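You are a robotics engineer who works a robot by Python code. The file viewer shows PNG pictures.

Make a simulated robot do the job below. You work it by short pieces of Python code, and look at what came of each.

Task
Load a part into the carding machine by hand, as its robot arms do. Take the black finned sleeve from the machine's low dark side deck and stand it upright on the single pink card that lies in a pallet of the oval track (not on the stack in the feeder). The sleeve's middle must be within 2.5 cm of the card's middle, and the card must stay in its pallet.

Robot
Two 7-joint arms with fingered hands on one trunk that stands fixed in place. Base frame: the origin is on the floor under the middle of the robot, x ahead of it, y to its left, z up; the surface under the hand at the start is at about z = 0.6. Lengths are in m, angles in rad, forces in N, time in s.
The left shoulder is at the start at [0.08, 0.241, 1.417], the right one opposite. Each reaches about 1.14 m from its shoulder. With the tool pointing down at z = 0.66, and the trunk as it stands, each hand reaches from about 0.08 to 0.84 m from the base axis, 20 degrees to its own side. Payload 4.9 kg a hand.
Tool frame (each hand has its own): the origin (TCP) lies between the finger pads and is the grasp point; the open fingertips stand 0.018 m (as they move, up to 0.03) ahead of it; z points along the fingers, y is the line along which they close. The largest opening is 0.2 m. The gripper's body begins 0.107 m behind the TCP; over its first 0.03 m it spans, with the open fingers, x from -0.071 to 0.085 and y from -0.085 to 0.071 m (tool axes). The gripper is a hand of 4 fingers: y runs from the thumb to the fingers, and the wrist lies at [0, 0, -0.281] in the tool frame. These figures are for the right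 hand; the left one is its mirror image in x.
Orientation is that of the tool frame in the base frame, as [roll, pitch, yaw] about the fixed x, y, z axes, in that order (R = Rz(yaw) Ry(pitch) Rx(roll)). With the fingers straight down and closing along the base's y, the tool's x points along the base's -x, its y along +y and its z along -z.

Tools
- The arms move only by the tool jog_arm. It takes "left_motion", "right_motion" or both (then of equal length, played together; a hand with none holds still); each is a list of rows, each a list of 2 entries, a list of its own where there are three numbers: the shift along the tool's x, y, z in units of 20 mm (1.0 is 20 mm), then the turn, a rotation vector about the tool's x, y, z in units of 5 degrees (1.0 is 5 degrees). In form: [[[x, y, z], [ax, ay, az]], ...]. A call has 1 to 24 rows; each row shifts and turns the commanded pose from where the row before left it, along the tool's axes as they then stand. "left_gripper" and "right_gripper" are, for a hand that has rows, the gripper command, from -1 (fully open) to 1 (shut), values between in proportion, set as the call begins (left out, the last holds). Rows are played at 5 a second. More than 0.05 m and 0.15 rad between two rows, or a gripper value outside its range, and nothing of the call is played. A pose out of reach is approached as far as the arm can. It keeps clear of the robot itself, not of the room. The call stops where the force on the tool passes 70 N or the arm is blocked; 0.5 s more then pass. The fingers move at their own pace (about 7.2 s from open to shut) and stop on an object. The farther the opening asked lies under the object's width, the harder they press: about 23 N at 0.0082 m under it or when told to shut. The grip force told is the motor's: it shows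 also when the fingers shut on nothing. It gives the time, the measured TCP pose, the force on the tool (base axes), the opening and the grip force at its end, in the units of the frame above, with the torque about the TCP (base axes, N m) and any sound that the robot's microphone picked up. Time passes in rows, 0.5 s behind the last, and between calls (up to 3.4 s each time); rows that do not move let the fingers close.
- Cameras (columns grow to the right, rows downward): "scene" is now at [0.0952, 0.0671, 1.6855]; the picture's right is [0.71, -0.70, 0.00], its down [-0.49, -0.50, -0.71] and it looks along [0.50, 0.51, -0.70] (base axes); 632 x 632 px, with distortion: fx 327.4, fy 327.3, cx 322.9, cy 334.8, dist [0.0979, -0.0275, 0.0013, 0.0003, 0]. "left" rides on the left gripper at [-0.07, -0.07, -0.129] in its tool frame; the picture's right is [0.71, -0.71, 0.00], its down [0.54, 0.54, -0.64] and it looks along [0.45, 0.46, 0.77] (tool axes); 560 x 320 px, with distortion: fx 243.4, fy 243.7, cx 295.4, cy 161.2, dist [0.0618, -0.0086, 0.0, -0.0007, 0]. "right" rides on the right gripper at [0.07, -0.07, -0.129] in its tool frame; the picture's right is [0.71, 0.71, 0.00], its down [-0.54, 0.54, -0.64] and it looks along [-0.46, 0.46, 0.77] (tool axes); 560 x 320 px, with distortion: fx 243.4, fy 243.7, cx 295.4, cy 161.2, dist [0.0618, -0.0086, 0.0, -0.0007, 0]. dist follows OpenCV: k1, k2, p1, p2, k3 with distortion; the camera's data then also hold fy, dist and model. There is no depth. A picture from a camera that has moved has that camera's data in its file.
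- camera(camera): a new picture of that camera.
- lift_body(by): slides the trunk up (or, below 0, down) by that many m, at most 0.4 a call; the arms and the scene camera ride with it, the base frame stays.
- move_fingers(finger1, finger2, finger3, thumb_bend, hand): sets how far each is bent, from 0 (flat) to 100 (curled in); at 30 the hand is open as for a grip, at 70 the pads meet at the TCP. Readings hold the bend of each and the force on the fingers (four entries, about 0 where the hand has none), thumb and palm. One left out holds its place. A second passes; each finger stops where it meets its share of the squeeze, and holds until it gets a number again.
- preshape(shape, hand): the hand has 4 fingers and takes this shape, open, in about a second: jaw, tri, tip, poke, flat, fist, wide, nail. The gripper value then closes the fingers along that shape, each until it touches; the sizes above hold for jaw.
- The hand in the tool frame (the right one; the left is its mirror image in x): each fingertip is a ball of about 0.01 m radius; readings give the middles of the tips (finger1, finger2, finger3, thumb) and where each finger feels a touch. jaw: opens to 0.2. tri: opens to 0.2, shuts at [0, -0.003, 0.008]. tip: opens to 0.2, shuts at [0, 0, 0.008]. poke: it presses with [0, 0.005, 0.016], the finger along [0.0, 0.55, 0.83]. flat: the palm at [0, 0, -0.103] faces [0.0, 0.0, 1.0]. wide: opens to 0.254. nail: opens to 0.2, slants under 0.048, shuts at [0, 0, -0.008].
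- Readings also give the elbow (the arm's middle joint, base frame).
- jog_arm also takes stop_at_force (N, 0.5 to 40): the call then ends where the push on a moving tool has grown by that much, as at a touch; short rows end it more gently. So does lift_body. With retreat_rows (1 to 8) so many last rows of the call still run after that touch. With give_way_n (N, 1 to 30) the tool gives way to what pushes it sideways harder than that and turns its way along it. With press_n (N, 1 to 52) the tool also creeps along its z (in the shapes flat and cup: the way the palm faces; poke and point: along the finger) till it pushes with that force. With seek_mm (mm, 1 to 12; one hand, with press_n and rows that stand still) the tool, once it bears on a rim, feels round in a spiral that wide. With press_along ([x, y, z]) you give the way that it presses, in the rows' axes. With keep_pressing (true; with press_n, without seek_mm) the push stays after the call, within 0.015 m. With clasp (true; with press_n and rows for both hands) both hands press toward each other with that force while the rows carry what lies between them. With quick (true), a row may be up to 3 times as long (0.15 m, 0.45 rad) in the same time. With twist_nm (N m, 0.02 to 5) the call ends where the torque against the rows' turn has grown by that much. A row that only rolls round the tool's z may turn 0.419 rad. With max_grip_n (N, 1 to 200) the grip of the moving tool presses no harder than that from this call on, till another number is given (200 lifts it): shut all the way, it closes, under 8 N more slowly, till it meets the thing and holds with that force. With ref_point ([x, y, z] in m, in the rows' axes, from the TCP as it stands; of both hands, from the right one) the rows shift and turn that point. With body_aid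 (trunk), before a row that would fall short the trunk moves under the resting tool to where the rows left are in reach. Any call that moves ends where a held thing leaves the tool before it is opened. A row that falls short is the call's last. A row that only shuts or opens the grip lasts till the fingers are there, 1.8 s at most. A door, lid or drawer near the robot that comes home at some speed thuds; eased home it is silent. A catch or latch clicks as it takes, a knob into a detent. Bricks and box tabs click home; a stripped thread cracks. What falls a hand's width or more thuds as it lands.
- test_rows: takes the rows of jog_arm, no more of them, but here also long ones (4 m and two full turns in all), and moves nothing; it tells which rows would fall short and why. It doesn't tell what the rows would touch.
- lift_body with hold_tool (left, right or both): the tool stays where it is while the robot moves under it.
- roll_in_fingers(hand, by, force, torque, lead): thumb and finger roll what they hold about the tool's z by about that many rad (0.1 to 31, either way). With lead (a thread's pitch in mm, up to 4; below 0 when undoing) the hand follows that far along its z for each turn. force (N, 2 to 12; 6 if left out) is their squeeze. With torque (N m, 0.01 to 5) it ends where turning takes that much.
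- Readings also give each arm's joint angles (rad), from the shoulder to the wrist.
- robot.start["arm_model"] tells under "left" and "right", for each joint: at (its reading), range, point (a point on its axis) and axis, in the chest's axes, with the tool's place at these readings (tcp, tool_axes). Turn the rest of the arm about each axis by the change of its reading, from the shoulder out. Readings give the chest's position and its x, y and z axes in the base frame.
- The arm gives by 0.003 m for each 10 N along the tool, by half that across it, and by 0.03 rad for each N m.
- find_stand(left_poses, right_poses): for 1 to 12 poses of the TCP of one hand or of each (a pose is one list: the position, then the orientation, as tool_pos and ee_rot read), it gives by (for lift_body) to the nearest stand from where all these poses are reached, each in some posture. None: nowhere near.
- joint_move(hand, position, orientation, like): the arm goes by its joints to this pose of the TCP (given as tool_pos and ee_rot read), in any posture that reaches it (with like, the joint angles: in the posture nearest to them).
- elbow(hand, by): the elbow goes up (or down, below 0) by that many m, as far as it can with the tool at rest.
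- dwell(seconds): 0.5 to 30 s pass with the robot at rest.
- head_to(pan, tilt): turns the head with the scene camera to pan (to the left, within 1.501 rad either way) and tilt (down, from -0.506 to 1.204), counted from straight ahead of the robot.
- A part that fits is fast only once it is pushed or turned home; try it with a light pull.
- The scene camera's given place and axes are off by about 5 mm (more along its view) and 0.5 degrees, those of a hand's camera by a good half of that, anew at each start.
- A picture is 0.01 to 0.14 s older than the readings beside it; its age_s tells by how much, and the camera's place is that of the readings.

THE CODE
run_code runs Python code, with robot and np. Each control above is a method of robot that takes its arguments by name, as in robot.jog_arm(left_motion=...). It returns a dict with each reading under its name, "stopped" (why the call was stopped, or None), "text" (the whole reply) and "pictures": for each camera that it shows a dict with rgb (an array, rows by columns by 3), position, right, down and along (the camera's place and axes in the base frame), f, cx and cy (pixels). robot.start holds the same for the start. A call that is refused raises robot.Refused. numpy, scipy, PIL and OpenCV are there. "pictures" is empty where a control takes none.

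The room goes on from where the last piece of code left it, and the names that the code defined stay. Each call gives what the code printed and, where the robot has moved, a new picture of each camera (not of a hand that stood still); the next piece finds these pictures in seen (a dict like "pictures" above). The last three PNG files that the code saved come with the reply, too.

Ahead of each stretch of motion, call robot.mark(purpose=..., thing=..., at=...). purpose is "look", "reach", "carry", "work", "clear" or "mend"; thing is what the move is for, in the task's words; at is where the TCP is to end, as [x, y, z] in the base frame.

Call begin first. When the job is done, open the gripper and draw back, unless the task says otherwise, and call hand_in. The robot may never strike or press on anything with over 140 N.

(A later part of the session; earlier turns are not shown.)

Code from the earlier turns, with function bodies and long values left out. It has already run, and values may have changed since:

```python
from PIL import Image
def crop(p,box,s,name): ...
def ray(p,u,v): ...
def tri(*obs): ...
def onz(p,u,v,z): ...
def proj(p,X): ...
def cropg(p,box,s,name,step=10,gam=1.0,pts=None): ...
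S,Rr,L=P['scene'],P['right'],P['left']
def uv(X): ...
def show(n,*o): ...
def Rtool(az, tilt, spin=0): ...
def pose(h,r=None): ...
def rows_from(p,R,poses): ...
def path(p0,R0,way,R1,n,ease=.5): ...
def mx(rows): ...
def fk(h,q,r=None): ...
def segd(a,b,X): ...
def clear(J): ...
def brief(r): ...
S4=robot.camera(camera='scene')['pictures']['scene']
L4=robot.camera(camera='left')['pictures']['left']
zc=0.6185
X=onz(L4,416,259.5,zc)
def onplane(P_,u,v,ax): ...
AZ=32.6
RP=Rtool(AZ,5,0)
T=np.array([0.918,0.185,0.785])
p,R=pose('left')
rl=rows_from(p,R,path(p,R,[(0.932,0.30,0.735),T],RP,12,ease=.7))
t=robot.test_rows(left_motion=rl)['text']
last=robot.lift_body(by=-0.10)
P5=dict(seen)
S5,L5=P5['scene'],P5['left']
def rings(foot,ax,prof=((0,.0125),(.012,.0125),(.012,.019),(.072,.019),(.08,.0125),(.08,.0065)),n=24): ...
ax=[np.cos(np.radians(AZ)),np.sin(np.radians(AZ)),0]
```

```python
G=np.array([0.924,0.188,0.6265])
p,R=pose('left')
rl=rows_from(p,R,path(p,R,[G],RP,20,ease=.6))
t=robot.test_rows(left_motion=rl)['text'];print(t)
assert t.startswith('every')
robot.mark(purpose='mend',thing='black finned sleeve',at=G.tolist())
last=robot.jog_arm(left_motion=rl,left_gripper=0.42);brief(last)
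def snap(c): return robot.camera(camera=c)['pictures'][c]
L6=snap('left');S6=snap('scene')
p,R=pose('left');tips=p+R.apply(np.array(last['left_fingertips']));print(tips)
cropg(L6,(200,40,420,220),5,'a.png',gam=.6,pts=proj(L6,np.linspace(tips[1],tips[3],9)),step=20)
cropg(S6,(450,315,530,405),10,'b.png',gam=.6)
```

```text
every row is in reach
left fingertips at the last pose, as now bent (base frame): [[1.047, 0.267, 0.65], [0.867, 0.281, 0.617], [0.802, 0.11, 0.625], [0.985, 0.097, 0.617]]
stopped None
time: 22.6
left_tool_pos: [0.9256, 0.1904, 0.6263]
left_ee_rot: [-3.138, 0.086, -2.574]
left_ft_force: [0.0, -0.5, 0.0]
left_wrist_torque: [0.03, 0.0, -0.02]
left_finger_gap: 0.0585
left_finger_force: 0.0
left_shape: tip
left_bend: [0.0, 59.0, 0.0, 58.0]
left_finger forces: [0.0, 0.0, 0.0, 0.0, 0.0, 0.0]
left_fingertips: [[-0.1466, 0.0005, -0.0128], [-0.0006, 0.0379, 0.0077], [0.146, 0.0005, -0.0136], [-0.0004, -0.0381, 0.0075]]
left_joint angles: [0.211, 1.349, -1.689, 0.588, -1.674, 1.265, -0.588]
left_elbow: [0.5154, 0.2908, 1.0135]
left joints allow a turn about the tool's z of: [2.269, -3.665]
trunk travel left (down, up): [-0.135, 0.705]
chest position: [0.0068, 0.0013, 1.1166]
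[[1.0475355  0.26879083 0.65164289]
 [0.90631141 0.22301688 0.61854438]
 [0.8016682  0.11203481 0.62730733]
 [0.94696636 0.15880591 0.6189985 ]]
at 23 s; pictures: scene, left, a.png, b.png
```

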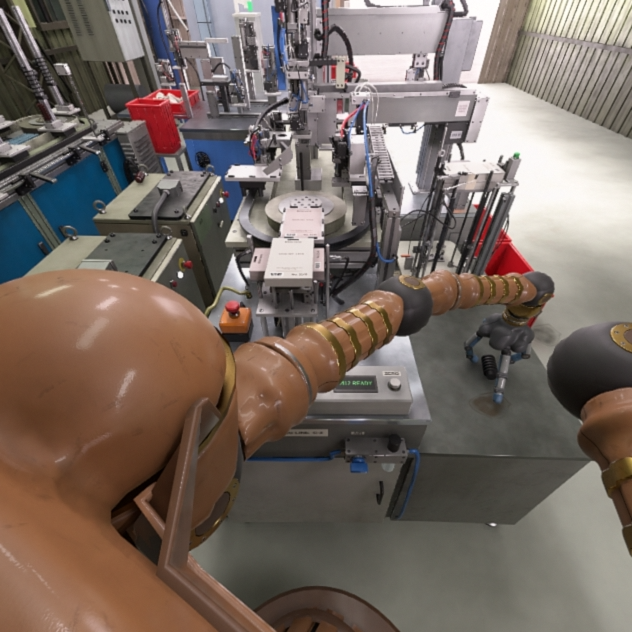

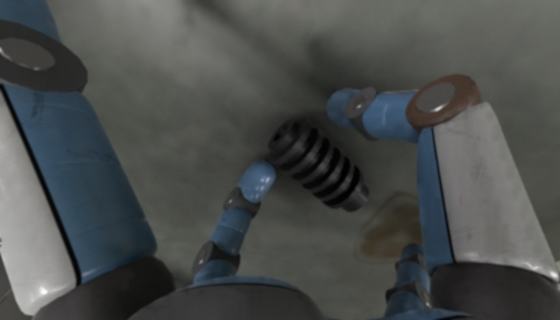

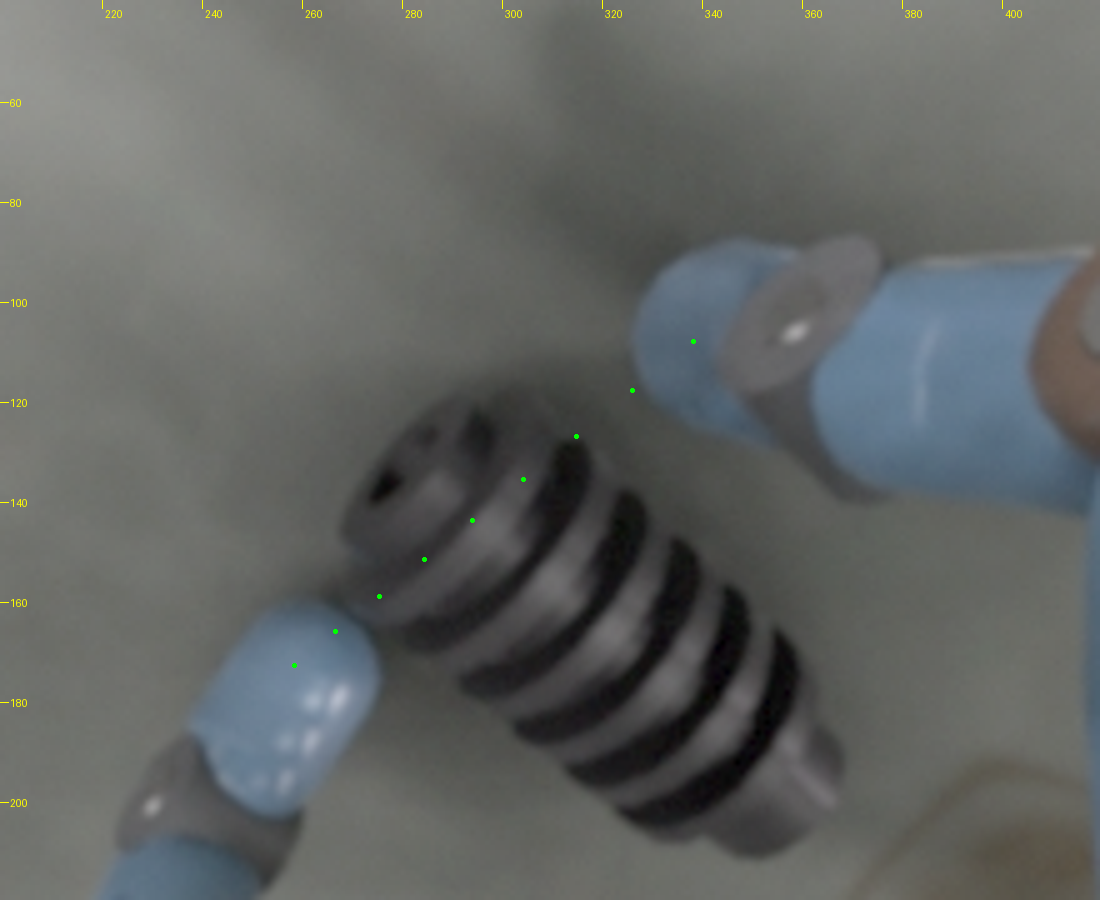

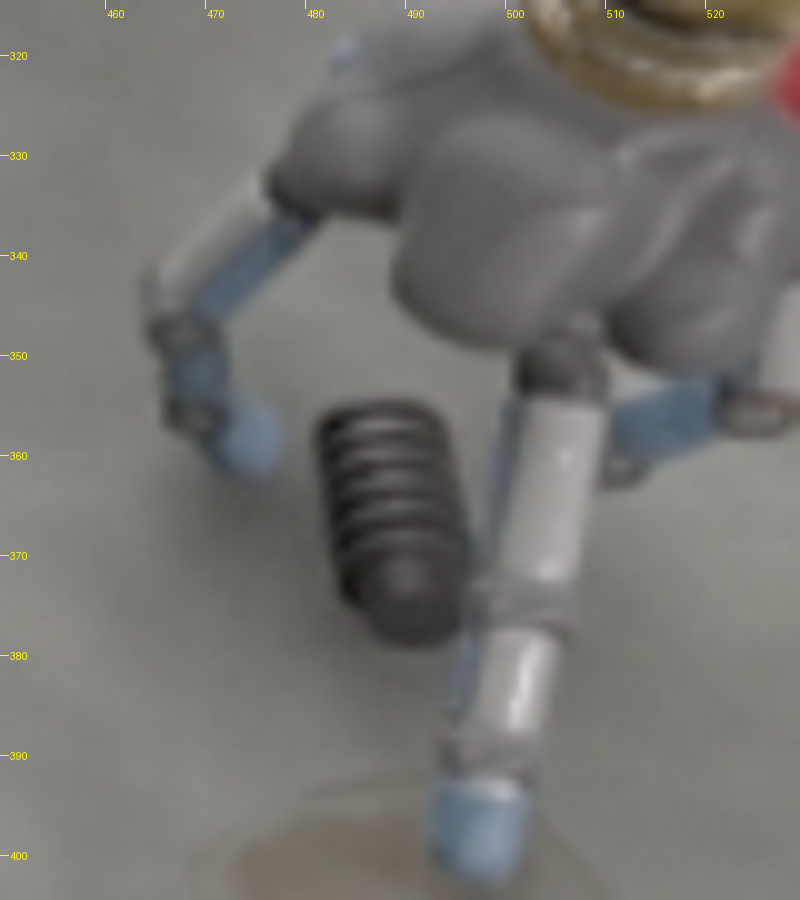

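```python
Z=[[0,0,0],[0,0,0]]
robot.mark(purpose='mend',thing='black finned sleeve',at=G.tolist())
last=robot.jog_arm(left_motion=[[[0.075,0,0],[0,0,0]]]+[Z]*5,left_gripper=1,max_grip_n=2);brief(last)
```

```text
stopped None
time: 24.2
left_tool_pos: [0.9225, 0.1889, 0.626]
left_ee_rot: [-3.138, 0.086, -2.574]
left_ft_force: [0.0, 0.4, 0.6]
left_mean force: [-0.22, 0.17, 0.22]
left_wrist_torque: [-0.03, -0.02, 0.04]
left_finger_gap: 0.035
left_finger_force: 1.9
left_shape: tip
left_bend: [10.0, 64.0, 0.0, 62.0]
left_finger forces: [0.0, 1.5, 0.0, 0.0, 1.6, 0.0]
left_fingertips: [[-0.1363, -0.0001, -0.0047], [-0.0001, 0.0243, 0.0082], [0.1433, -0.0002, -0.0104], [0.0, -0.0294, 0.0081]]
left_touch: [-, [-0.0007, 0.0168, 0.0081], -, [-0.0007, -0.0217, 0.0081]]
left_joint angles: [0.22, 1.349, -1.691, 0.609, -1.676, 1.265, -0.576]
left_elbow: [0.515, 0.2958, 1.0164]
left joints allow a turn about the tool's z of: [2.269, -3.491]
trunk travel left (down, up): [-0.135, 0.705]
chest position: [0.0069, 0.0013, 1.1165]
at 24 s; pictures: scene, left
```

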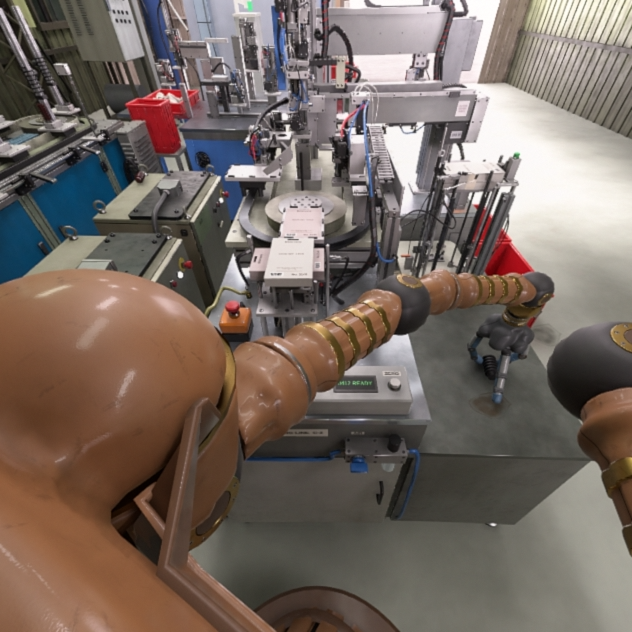

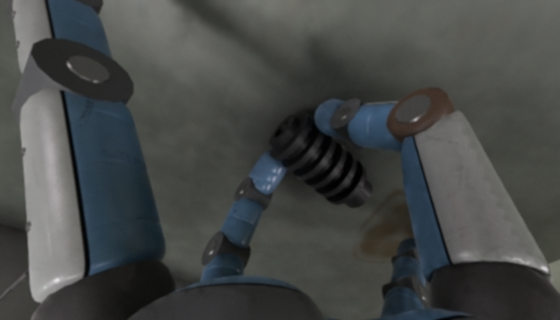

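```python
p0,R0=pose('left');A=np.array(ax,float)
def arc(a):
    a=np.radians(a)
    if a<np.radians(21.4): h=.0505*np.sin(a)+.018*np.cos(a);d=-.0505+.0505*np.cos(a)-.018*np.sin(a)
    else: h=.0645*np.sin(a)+.0125*np.cos(a);d=-.0655+.0645*np.cos(a)-.0125*np.sin(a)
    return p0+A*d+np.array([0,0,h-.018])
rl=rows_from(p0,R0,[(arc(a),R0) for a in (3,8,14,20,26,32,37,40)])
robot.mark(purpose='mend',thing='black finned sleeve',at=arc(40).tolist())
last=robot.jog_arm(left_motion=rl);brief(last)
PROF=((0,.0125),(.014,.018),(.072,.018),(.079,.0125),(.079,.0065))
def view(a,h=.0645,az=None):
    global L7,S7
    L7=snap('left');S7=snap('scene')
    p,R=pose('left');tips=p+R.apply(np.array(last['left_fingertips']));c=(tips[1]+tips[3])/2
    d=A*np.cos(np.radians(a))+np.array([0,0,np.sin(np.radians(a))])
    X=rings(c-h*d,d,PROF)
    cropg(L7,(200,40,420,220),5,'a.png',gam=.55,pts=proj(L7,X),step=20)
    u,v=proj(S7,c)[0].astype(int)
    cropg(S7,(u-35,v-30,u+35,v+45),11,'b.png',gam=.6,pts=proj(S7,X[:48]))
view(40)
```

```text
stopped None
time: 26.7
left_tool_pos: [0.9024, 0.175, 0.6581]
left_ee_rot: [-3.138, 0.086, -2.574]
left_ft_force: [-0.2, -0.9, -1.3]
left_wrist_torque: [-0.02, 0.0, 0.02]
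left_finger_gap: 0.0344
left_finger_force: 2.1
left_shape: tip
left_bend: [0.0, 64.0, 11.0, 62.0]
left_finger forces: [0.0, 1.5, 0.1, 0.1, 1.5, 0.0]
left_fingertips: [[-0.1382, 0.0002, -0.0061], [-0.0001, 0.0243, 0.0082], [0.1357, 0.0002, -0.0041], [0.0, -0.0294, 0.0081]]
left_touch: [-, [0.0001, 0.0168, 0.0079], -, [0.0007, -0.0206, 0.0085]]
left_joint angles: [0.314, 1.398, -1.709, 0.848, -1.693, 1.309, -0.433]
left_elbow: [0.5105, 0.3365, 1.0356]
left joints allow a turn about the tool's z of: [2.443, -3.491]
trunk travel left (down, up): [-0.135, 0.705]
chest position: [0.0068, 0.0014, 1.1166]
at 27 s; pictures: scene, left, a.png, b.png
```

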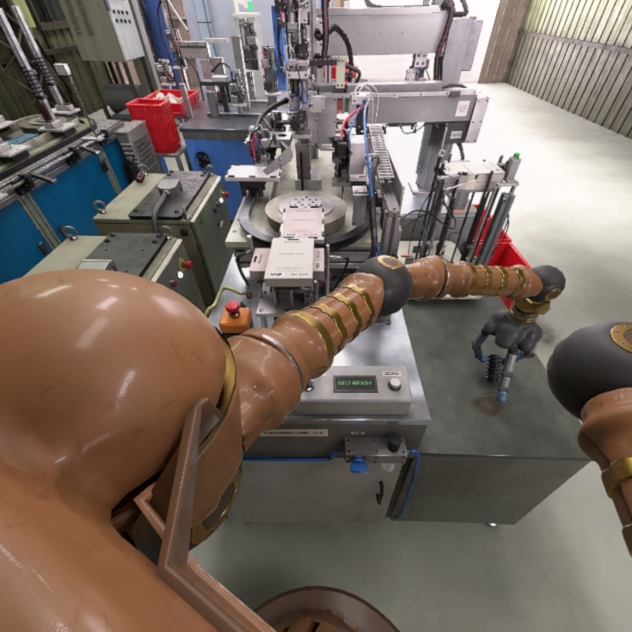

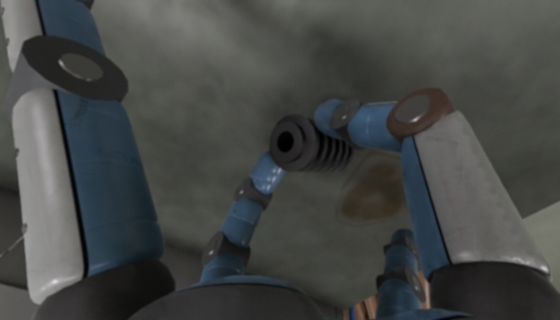

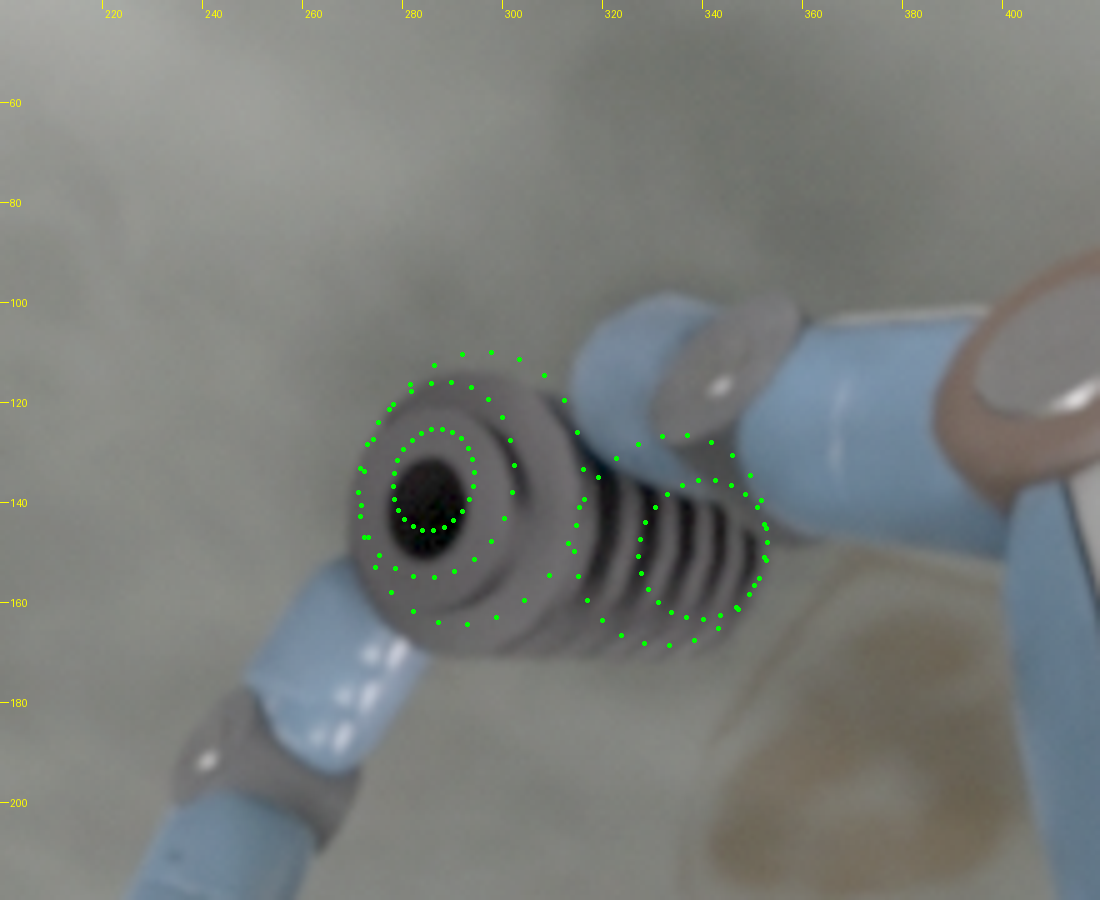

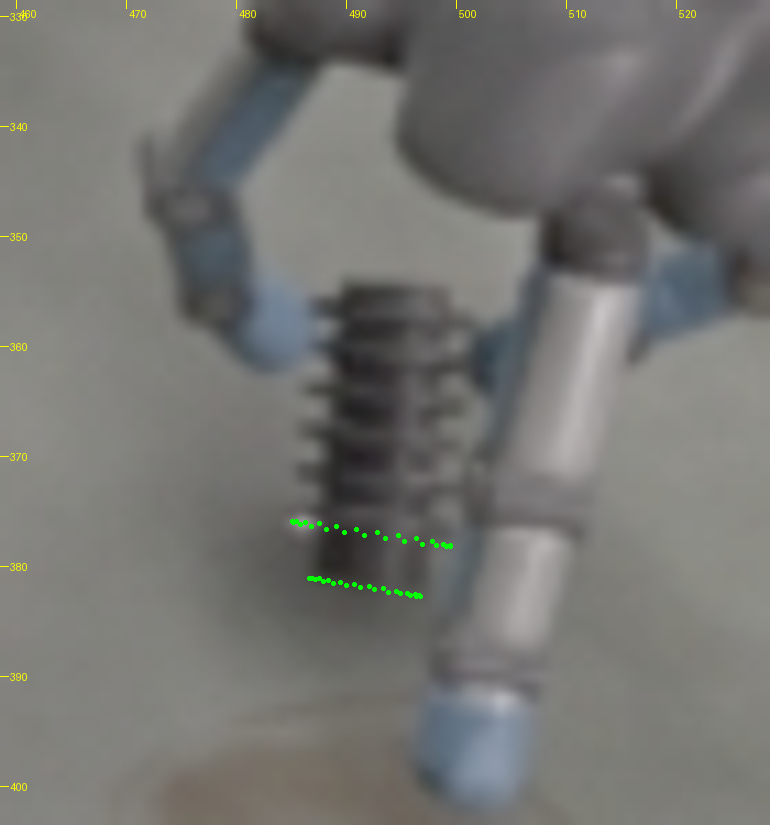

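```python
rl=rows_from(arc(40),R0,[(arc(a)-[0,0,.0007*min(1,(a-40)/20)],R0) for a in (44,50,57,64,71,77,83,87,90)])
robot.mark(purpose='mend',thing='black finned sleeve',at=arc(90).tolist())
last=robot.jog_arm(left_motion=rl);brief(last)
view(90)
```

```text
stopped None
time: 29.5
left_tool_pos: [0.8587, 0.1469, 0.6714]
left_ee_rot: [3.137, 0.085, -2.576]
left_ft_force: [-0.5, 0.3, -0.5]
left_wrist_torque: [-0.03, -0.02, -0.02]
left_finger_gap: 0.0344
left_finger_force: 1.9
left_shape: tip
left_bend: [0.0, 64.0, 11.0, 62.0]
left_finger forces: [0.0, 1.6, 0.0, 0.1, 1.5, 0.0]
left_fingertips: [[-0.1382, 0.0002, -0.0061], [-0.0001, 0.0243, 0.0082], [0.1357, 0.0002, -0.0041], [0.0, -0.0294, 0.0081]]
left_touch: [-, [0.0001, 0.0174, 0.0085], -, [0.0006, -0.0199, 0.008]]
left_joint angles: [0.384, 1.424, -1.733, 1.091, -1.717, 1.339, -0.258]
left_elbow: [0.5059, 0.3679, 1.0445]
left joints allow a turn about the tool's z of: [2.618, -3.316]
trunk travel left (down, up): [-0.135, 0.705]
chest position: [0.0067, 0.0014, 1.1166]
at 30 s; pictures: scene, left, a.png, b.png
```

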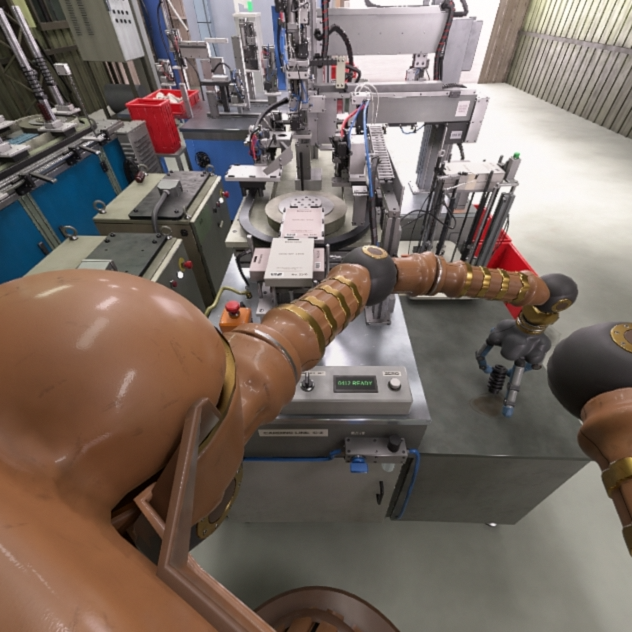

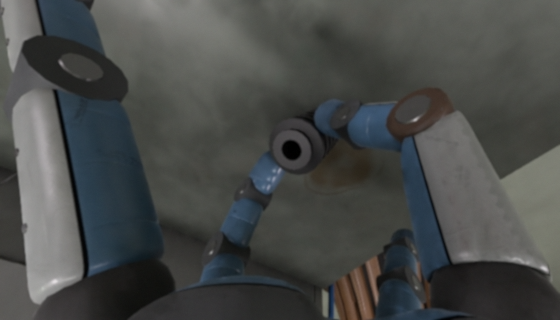

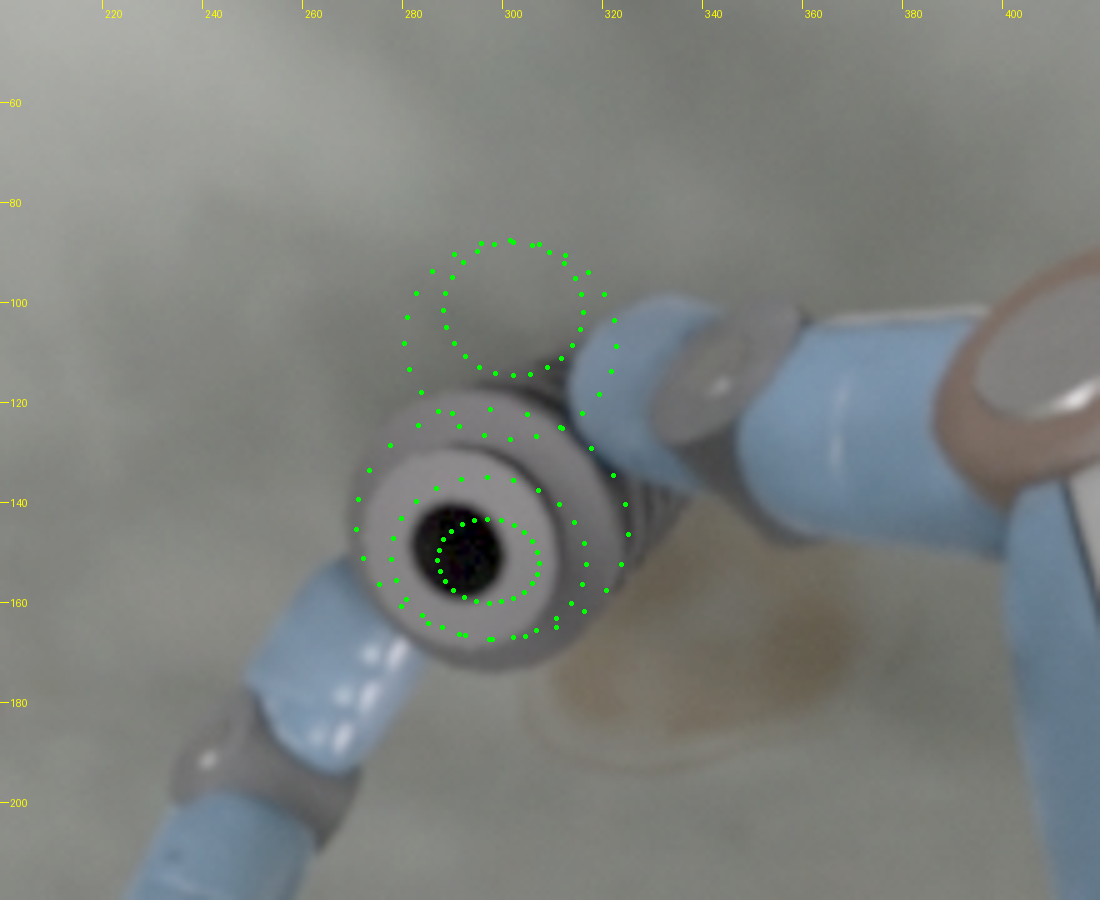

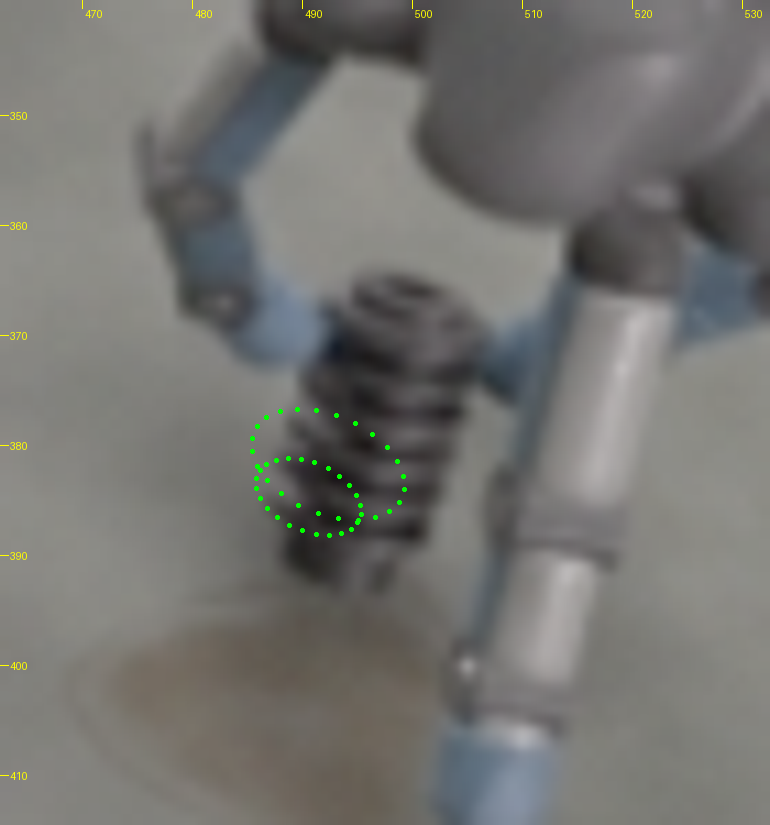

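```python
p,R=pose('left');tips=p+R.apply(np.array(last['left_fingertips']));c=(tips[1]+tips[3])/2
ims=[];ims2=[]
for a in (60,65,70):
    d=A*np.cos(np.radians(a))+np.array([0,0,np.sin(np.radians(a))])
    X=rings(c-.0635*d+R.apply([0,.001,0]),d,PROF)
    cropg(L7,(260,95,350,185),5,'t1.png',gam=.55,pts=proj(L7,X),step=20);ims.append(np.array(Image.open('t1.png')))
    cropg(S7,(474,356,519,401),10,'t1.png',gam=.6,pts=proj(S7,X[:48]));ims2.append(np.array(Image.open('t1.png')))
Image.fromarray(np.vstack([np.hstack(ims),np.hstack(ims2)])).save('a.png')
# card from the scene views
cropg(S4,(270,220,340,290),13,'b.png');cropg(S7,(270,190,340,260),13,'c.png')
```

```text
at 30 s; pictures: a.png, b.png, c.png
```

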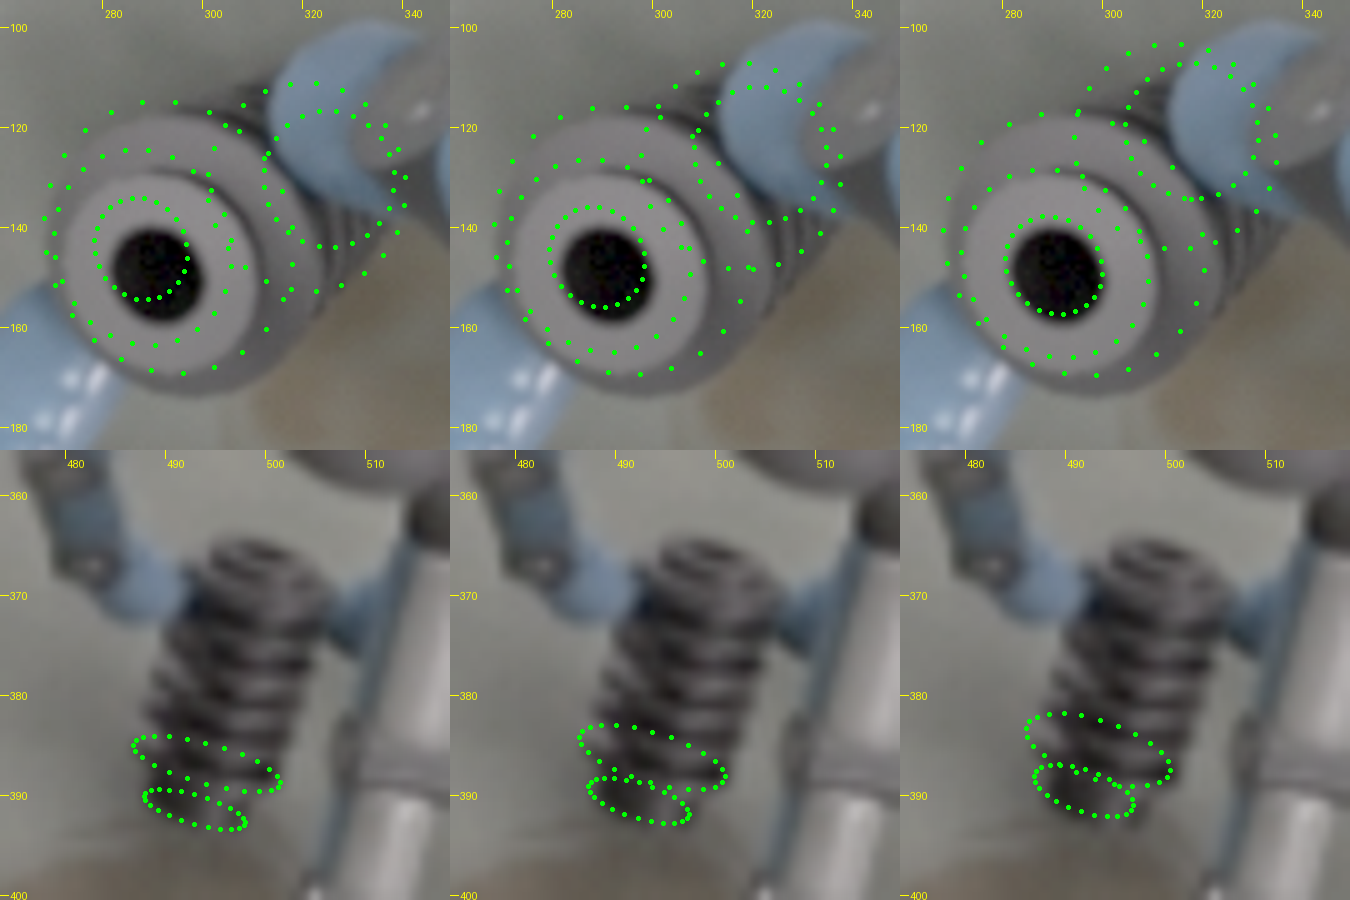

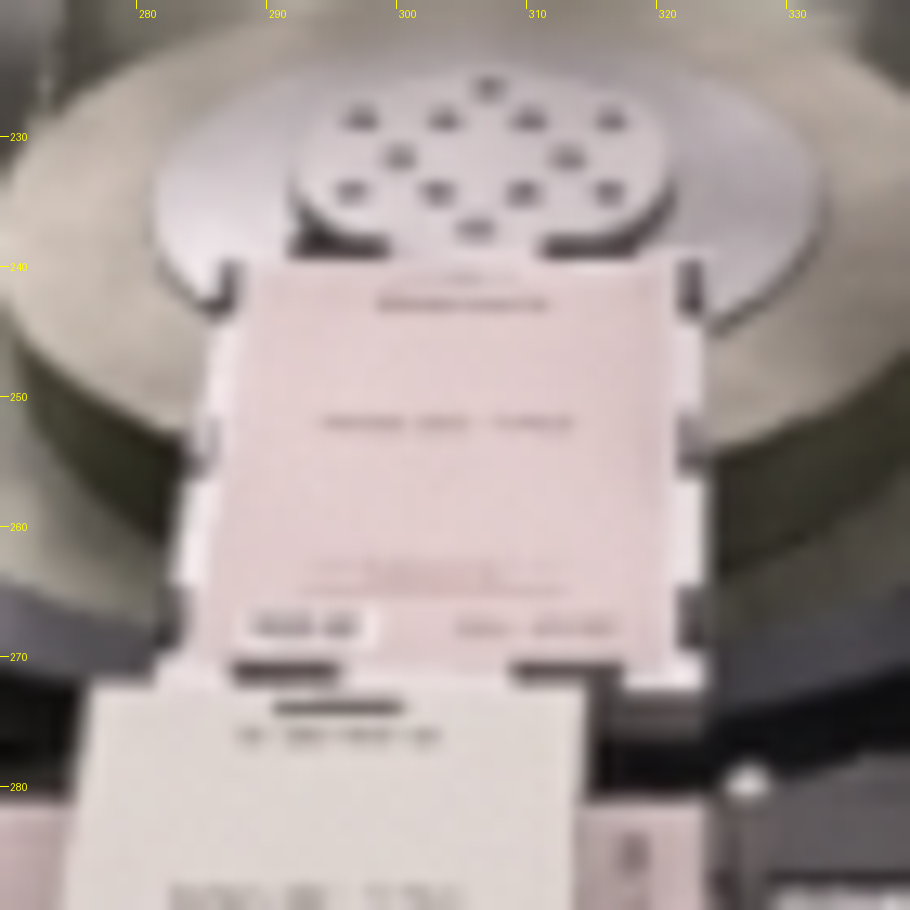

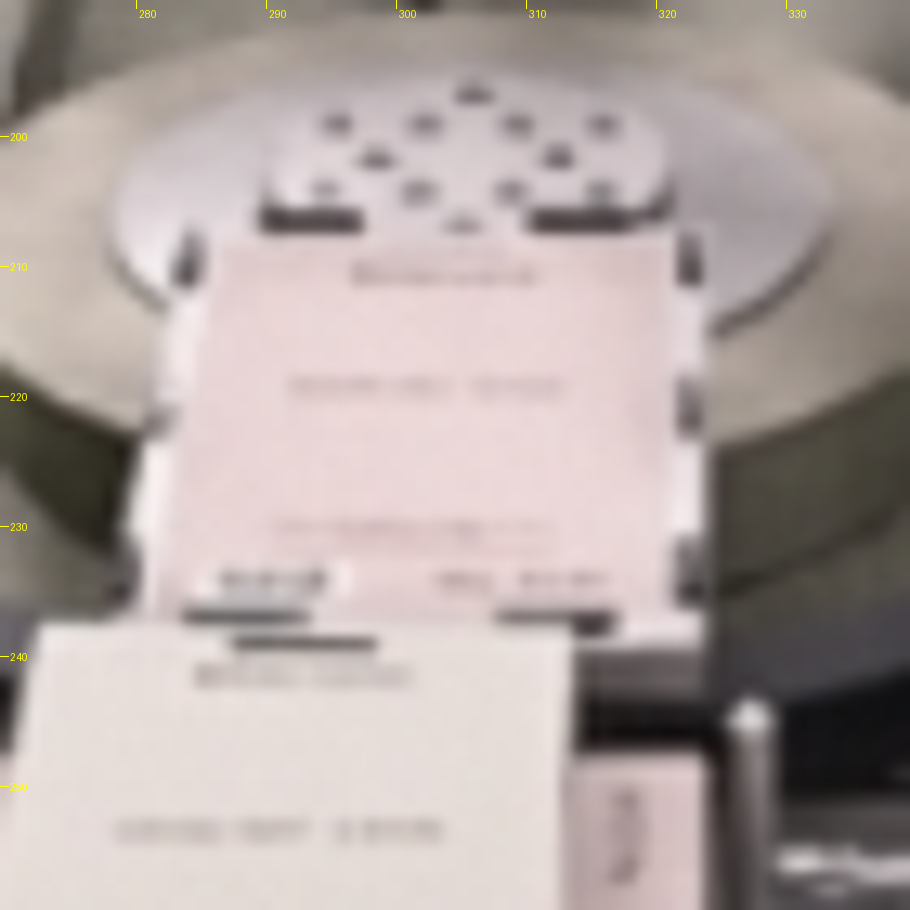

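```python
p,R=pose('left')
T=p+[0,0,.009]
robot.mark(purpose='mend',thing='black finned sleeve',at=T.tolist())
last=robot.jog_arm(left_motion=rows_from(p,R,path(p,R,[T],R,4)));brief(last)
view(75)
```

```text
stopped None
time: 30.6
left_tool_pos: [0.8588, 0.1467, 0.6798]
left_ee_rot: [3.139, 0.085, -2.576]
left_ft_force: [0.6, 0.4, 0.6]
left_wrist_torque: [-0.01, 0.01, 0.01]
left_finger_gap: 0.0344
left_finger_force: 2.2
left_shape: tip
left_bend: [0.0, 64.0, 11.0, 62.0]
left_finger forces: [0.1, 1.4, 0.1, 0.0, 1.4, 0.0]
left_fingertips: [[-0.1382, 0.0002, -0.0061], [-0.0001, 0.0243, 0.0082], [0.1357, 0.0002, -0.0041], [0.0, -0.0294, 0.0081]]
left_touch: [-, [0.0004, 0.0165, 0.0073], -, [-0.0002, -0.0195, 0.0079]]
left_joint angles: [0.387, 1.435, -1.728, 1.101, -1.712, 1.347, -0.255]
left_elbow: [0.5057, 0.3713, 1.0493]
left joints allow a turn about the tool's z of: [2.618, -3.316]
trunk travel left (down, up): [-0.135, 0.705]
chest position: [0.0067, 0.0014, 1.1166]
at 31 s; pictures: scene, left, a.png, b.png
```

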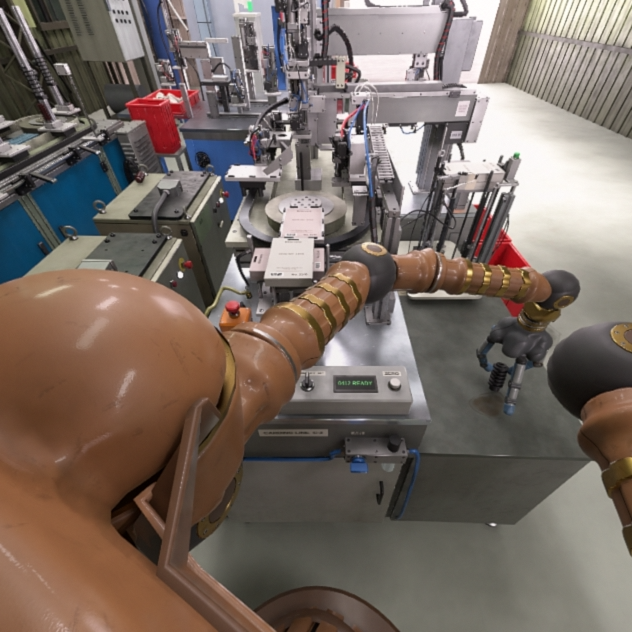

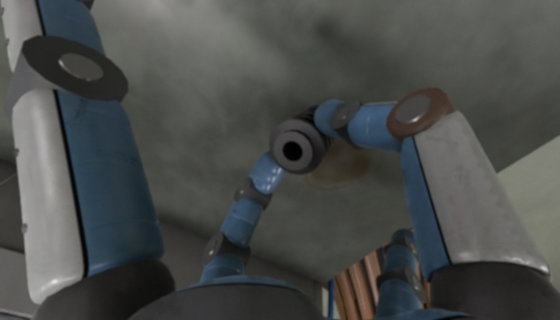

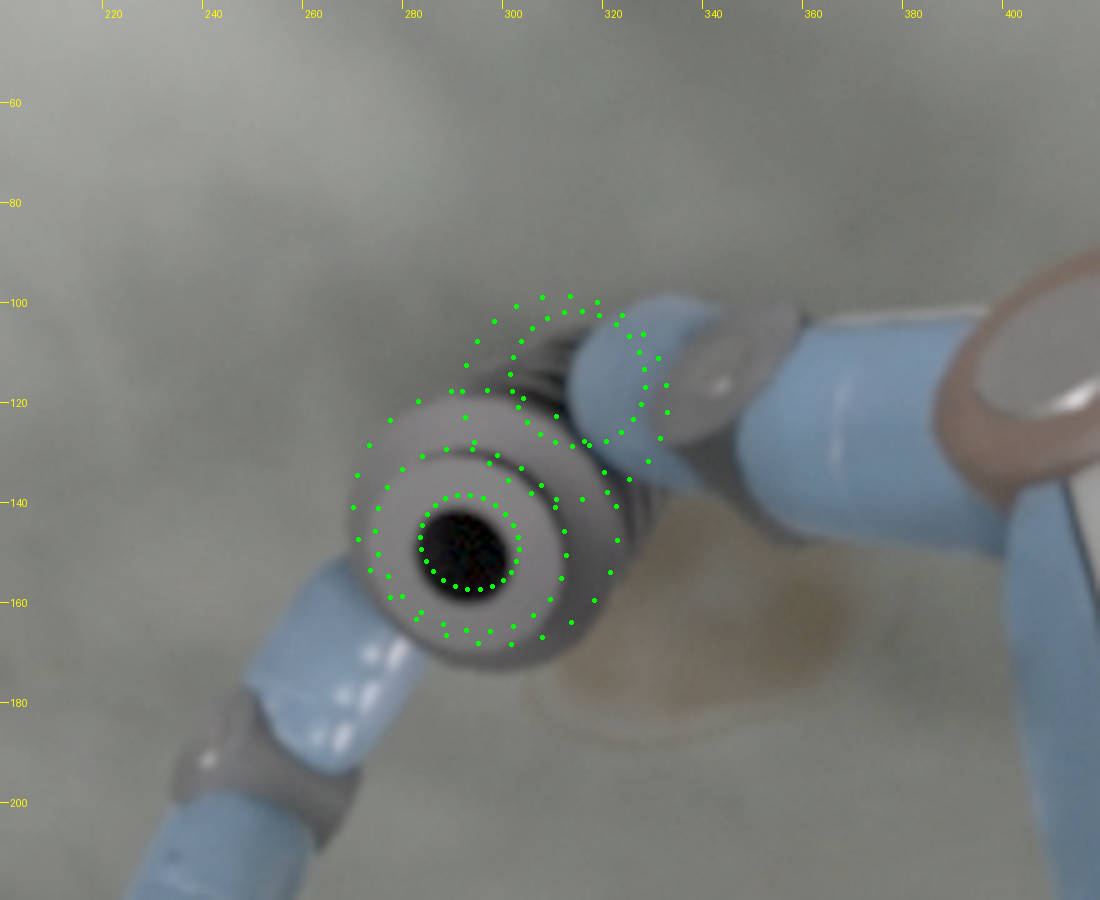

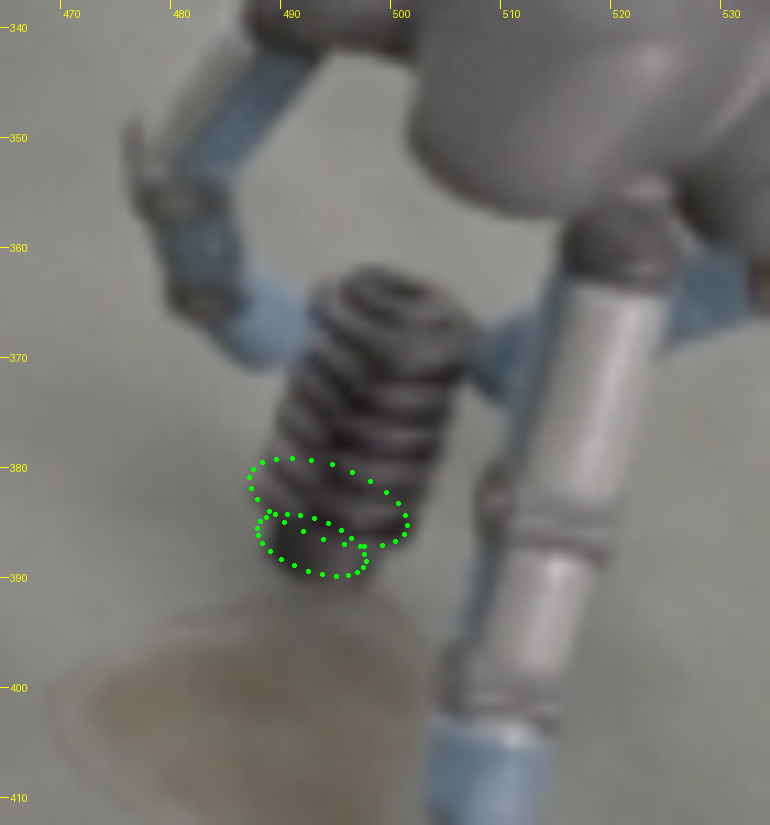

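```python
robot.mark(purpose='mend',thing='black finned sleeve',at=list(last['left_tool_pos']))
last=robot.jog_arm(left_motion=[Z]*2,left_gripper=1,max_grip_n=10);brief(last)
assert last['stopped'] is None and last['left_finger_gap']>.025
last=robot.move_fingers(hand='left',finger1=55,finger3=55);brief(last)
view(70)
```

```text
stopped None
time: 31.5
left_tool_pos: [0.8588, 0.1468, 0.6796]
left_ee_rot: [3.137, 0.085, -2.576]
left_ft_force: [-0.2, -0.6, -0.1]
left_mean force: [-0.05, 0.04, -0.69]
left_wrist_torque: [-0.02, 0.0, 0.02]
left_finger_gap: 0.0351
left_finger_force: 9.9
left_shape: tip
left_bend: [16.0, 64.0, 17.0, 62.0]
left_finger forces: [0.1, 7.9, 0.0, 0.1, 7.8, 0.0]
left_fingertips: [[-0.13, -0.001, 0.0003], [-0.0001, 0.0243, 0.0082], [0.1282, -0.0001, 0.0006], [0.0, -0.0269, 0.0074]]
left_touch: [-, [-0.0003, 0.0178, 0.0082], -, [0.0001, -0.0206, 0.0063]]
left_joint angles: [0.387, 1.435, -1.73, 1.101, -1.712, 1.347, -0.255]
left_elbow: [0.5057, 0.3713, 1.0493]
left joints allow a turn about the tool's z of: [2.618, -3.316]
trunk travel left (down, up): [-0.135, 0.705]
chest position: [0.0067, 0.0014, 1.1166]
stopped None
time: 32.5
left_tool_pos: [0.8588, 0.1468, 0.6796]
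left_ee_rot: [3.137, 0.085, -2.576]
left_ft_force: [0.0, 0.3, -1.1]
left_mean force: [0.16, 0.14, -0.33]
left_wrist_torque: [0.01, 0.03, -0.01]
left_finger_gap: 0.1026
left_finger_force: 7.6
left_shape: fingers
left_bend: [27.0, 64.0, 29.0, 62.0]
left_finger forces: [0.1, 8.0, 0.1, 0.0, 8.0, 0.1]
left_fingertips: [[-0.114, -0.0006, 0.0074], [-0.0001, 0.0243, 0.0082], [0.1112, 0.0001, 0.0089], [0.0, -0.0269, 0.0074]]
left_touch: [-, [0.0, 0.0185, 0.0074], -, [0.0004, -0.0199, 0.0069]]
left_joint angles: [0.387, 1.435, -1.73, 1.101, -1.712, 1.347, -0.255]
left_elbow: [0.5057, 0.3713, 1.0493]
trunk travel left (down, up): [-0.135, 0.705]
chest position: [0.0067, 0.0014, 1.1166]
at 33 s; pictures: scene, left, a.png, b.png
```

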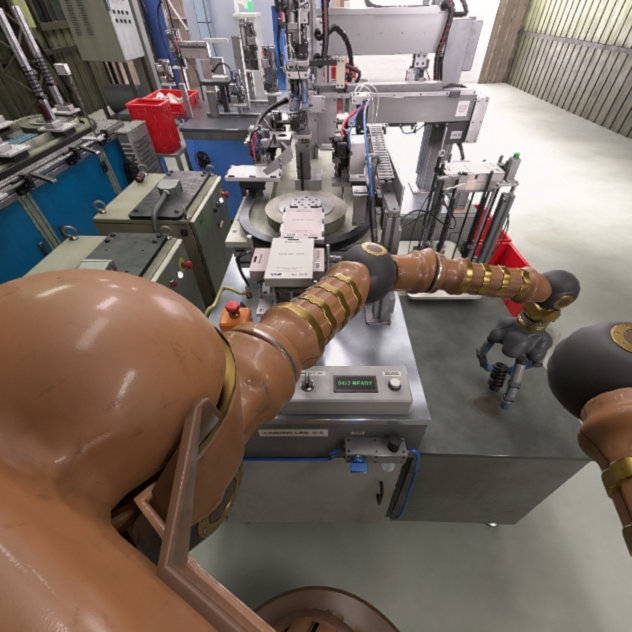

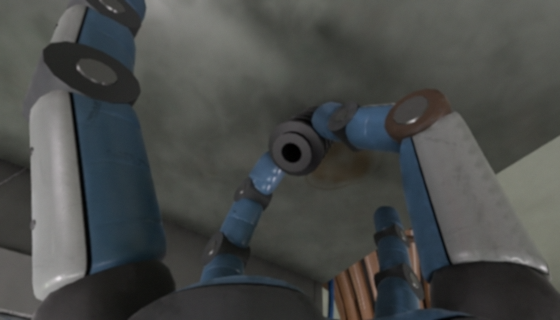

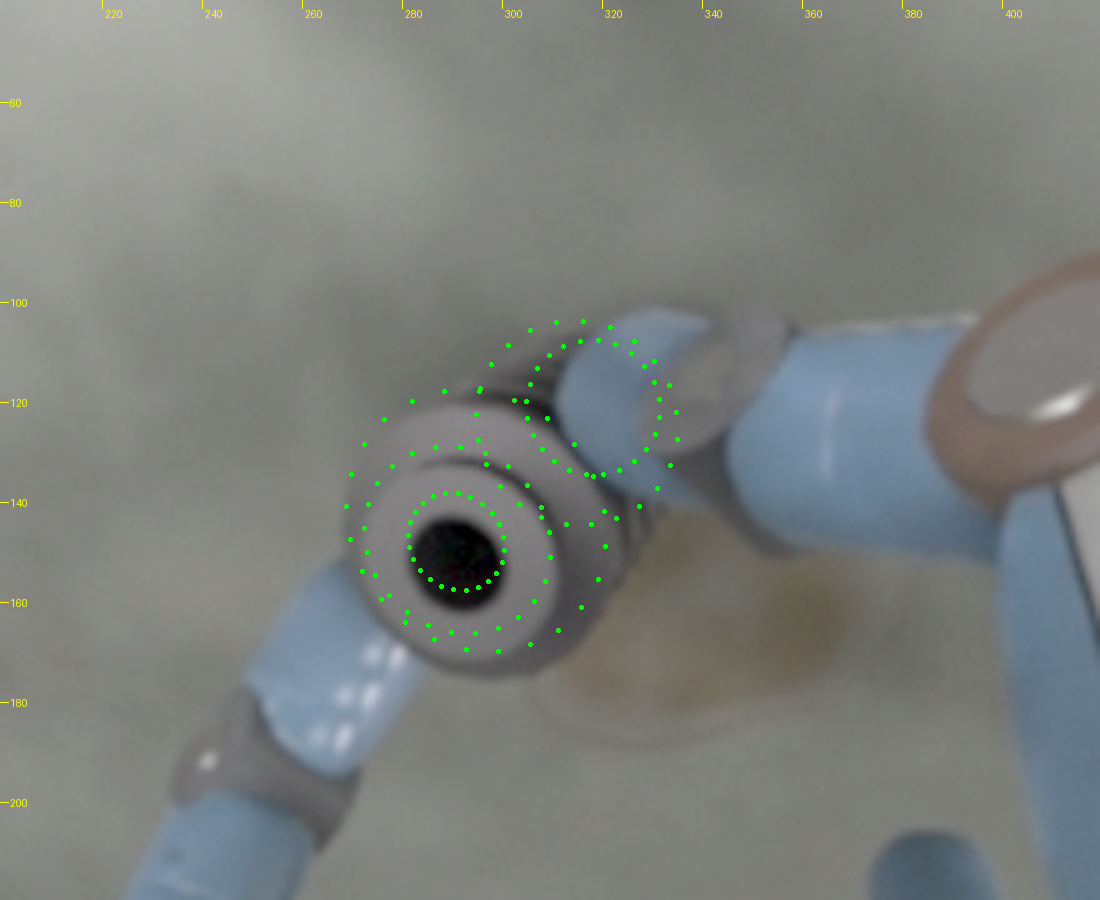

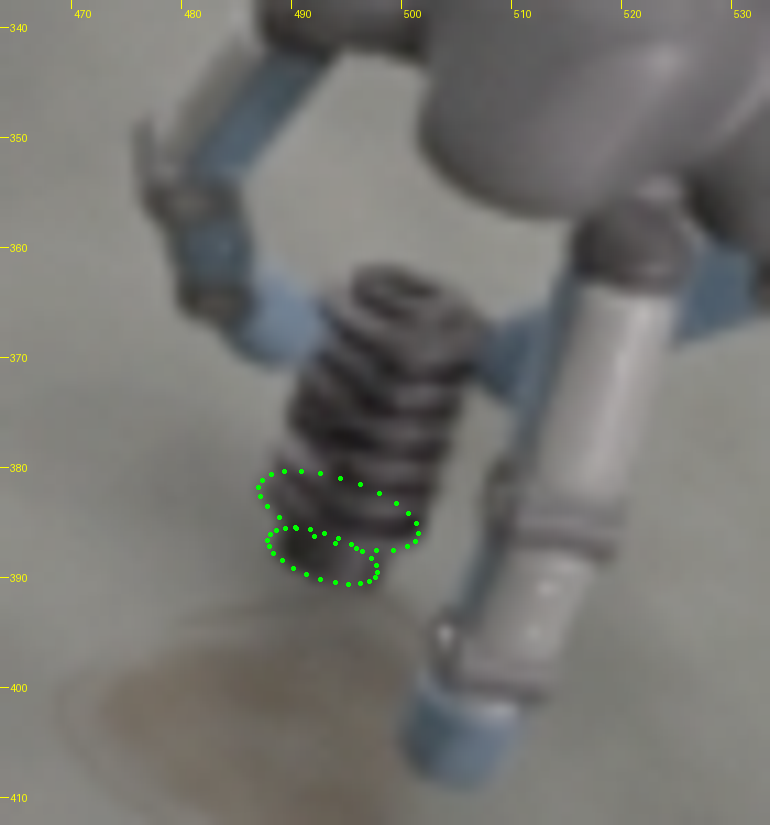

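```python
show('barcode',(S,298.4,321.5),(L,225.5,50.7),(S4,293,267.7),(S5,290.6,234))
show('text',(S,308,305),(S4,303.8,252),(S5,302.3,219.2))
for P_,cs in ((S,[(293.8,292.3),(322,292.3),(322.6,324.6),(291.2,324.6)]),(S4,[(288.3,240),(321,240),(321.3,271),(283.6,271)])):
    X=np.array([onz(P_,*q,.98) for q in cs]);print([uv(x) for x in X],X.mean(0))
robot.mark(purpose='carry',thing='black finned sleeve',at=[0.859,0.147,0.98])
last=robot.lift_body(by=0.30);brief(last)
view(70)
```

```text
barcode [0.5876 0.6789 0.98  ] [0.0009, 0.0028, 0.0008, 0.0012] uv [ 0.896 -0.065  0.98 ]
text [0.6673 0.7201 0.9784] [0.0011, 0.0007, 0.0004] uv [ 0.981 -0.037  0.978]
[array([ 1.05 , -0.089,  0.98 ]), array([1.05 , 0.011, 0.98 ]), array([0.881, 0.014, 0.98 ]), array([ 0.881, -0.086,  0.98 ])] [0.65625 0.70925 0.98   ]
[array([ 1.048, -0.089,  0.98 ]), array([1.049, 0.012, 0.98 ]), array([0.879, 0.015, 0.98 ]), array([ 0.878, -0.088,  0.98 ])] [0.654575 0.70775  0.98    ]
stopped None
time: 37.0
left_tool_pos: [0.8597, 0.1471, 0.9792]
left_ee_rot: [3.137, 0.085, -2.576]
left_ft_force: [0.7, 1.1, -1.4]
left_wrist_torque: [0.02, -0.03, 0.0]
left_finger_gap: 0.0996
left_finger_force: 8.0
left_shape: fingers
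left_bend: [29.0, 64.0, 30.0, 62.0]
left_finger forces: [0.1, 7.9, 0.0, 0.1, 7.9, 0.1]
left_fingertips: [[-0.1112, 0.0004, 0.0095], [-0.0001, 0.0243, 0.0082], [0.1081, 0.0004, 0.0096], [0.0, -0.0269, 0.0074]]
left_touch: [-, [-0.0005, 0.0181, 0.0077], -, [-0.0001, -0.0201, 0.0075]]
left_joint angles: [0.391, 1.431, -1.726, 1.107, -1.717, 1.349, -0.251]
left_elbow: [0.5069, 0.3678, 1.3498]
trunk travel left (down, up): [-0.435, 0.405]
chest position: [0.0097, -0.0, 1.4172]
at 37 s; pictures: scene, right, left, a.png, b.png
```

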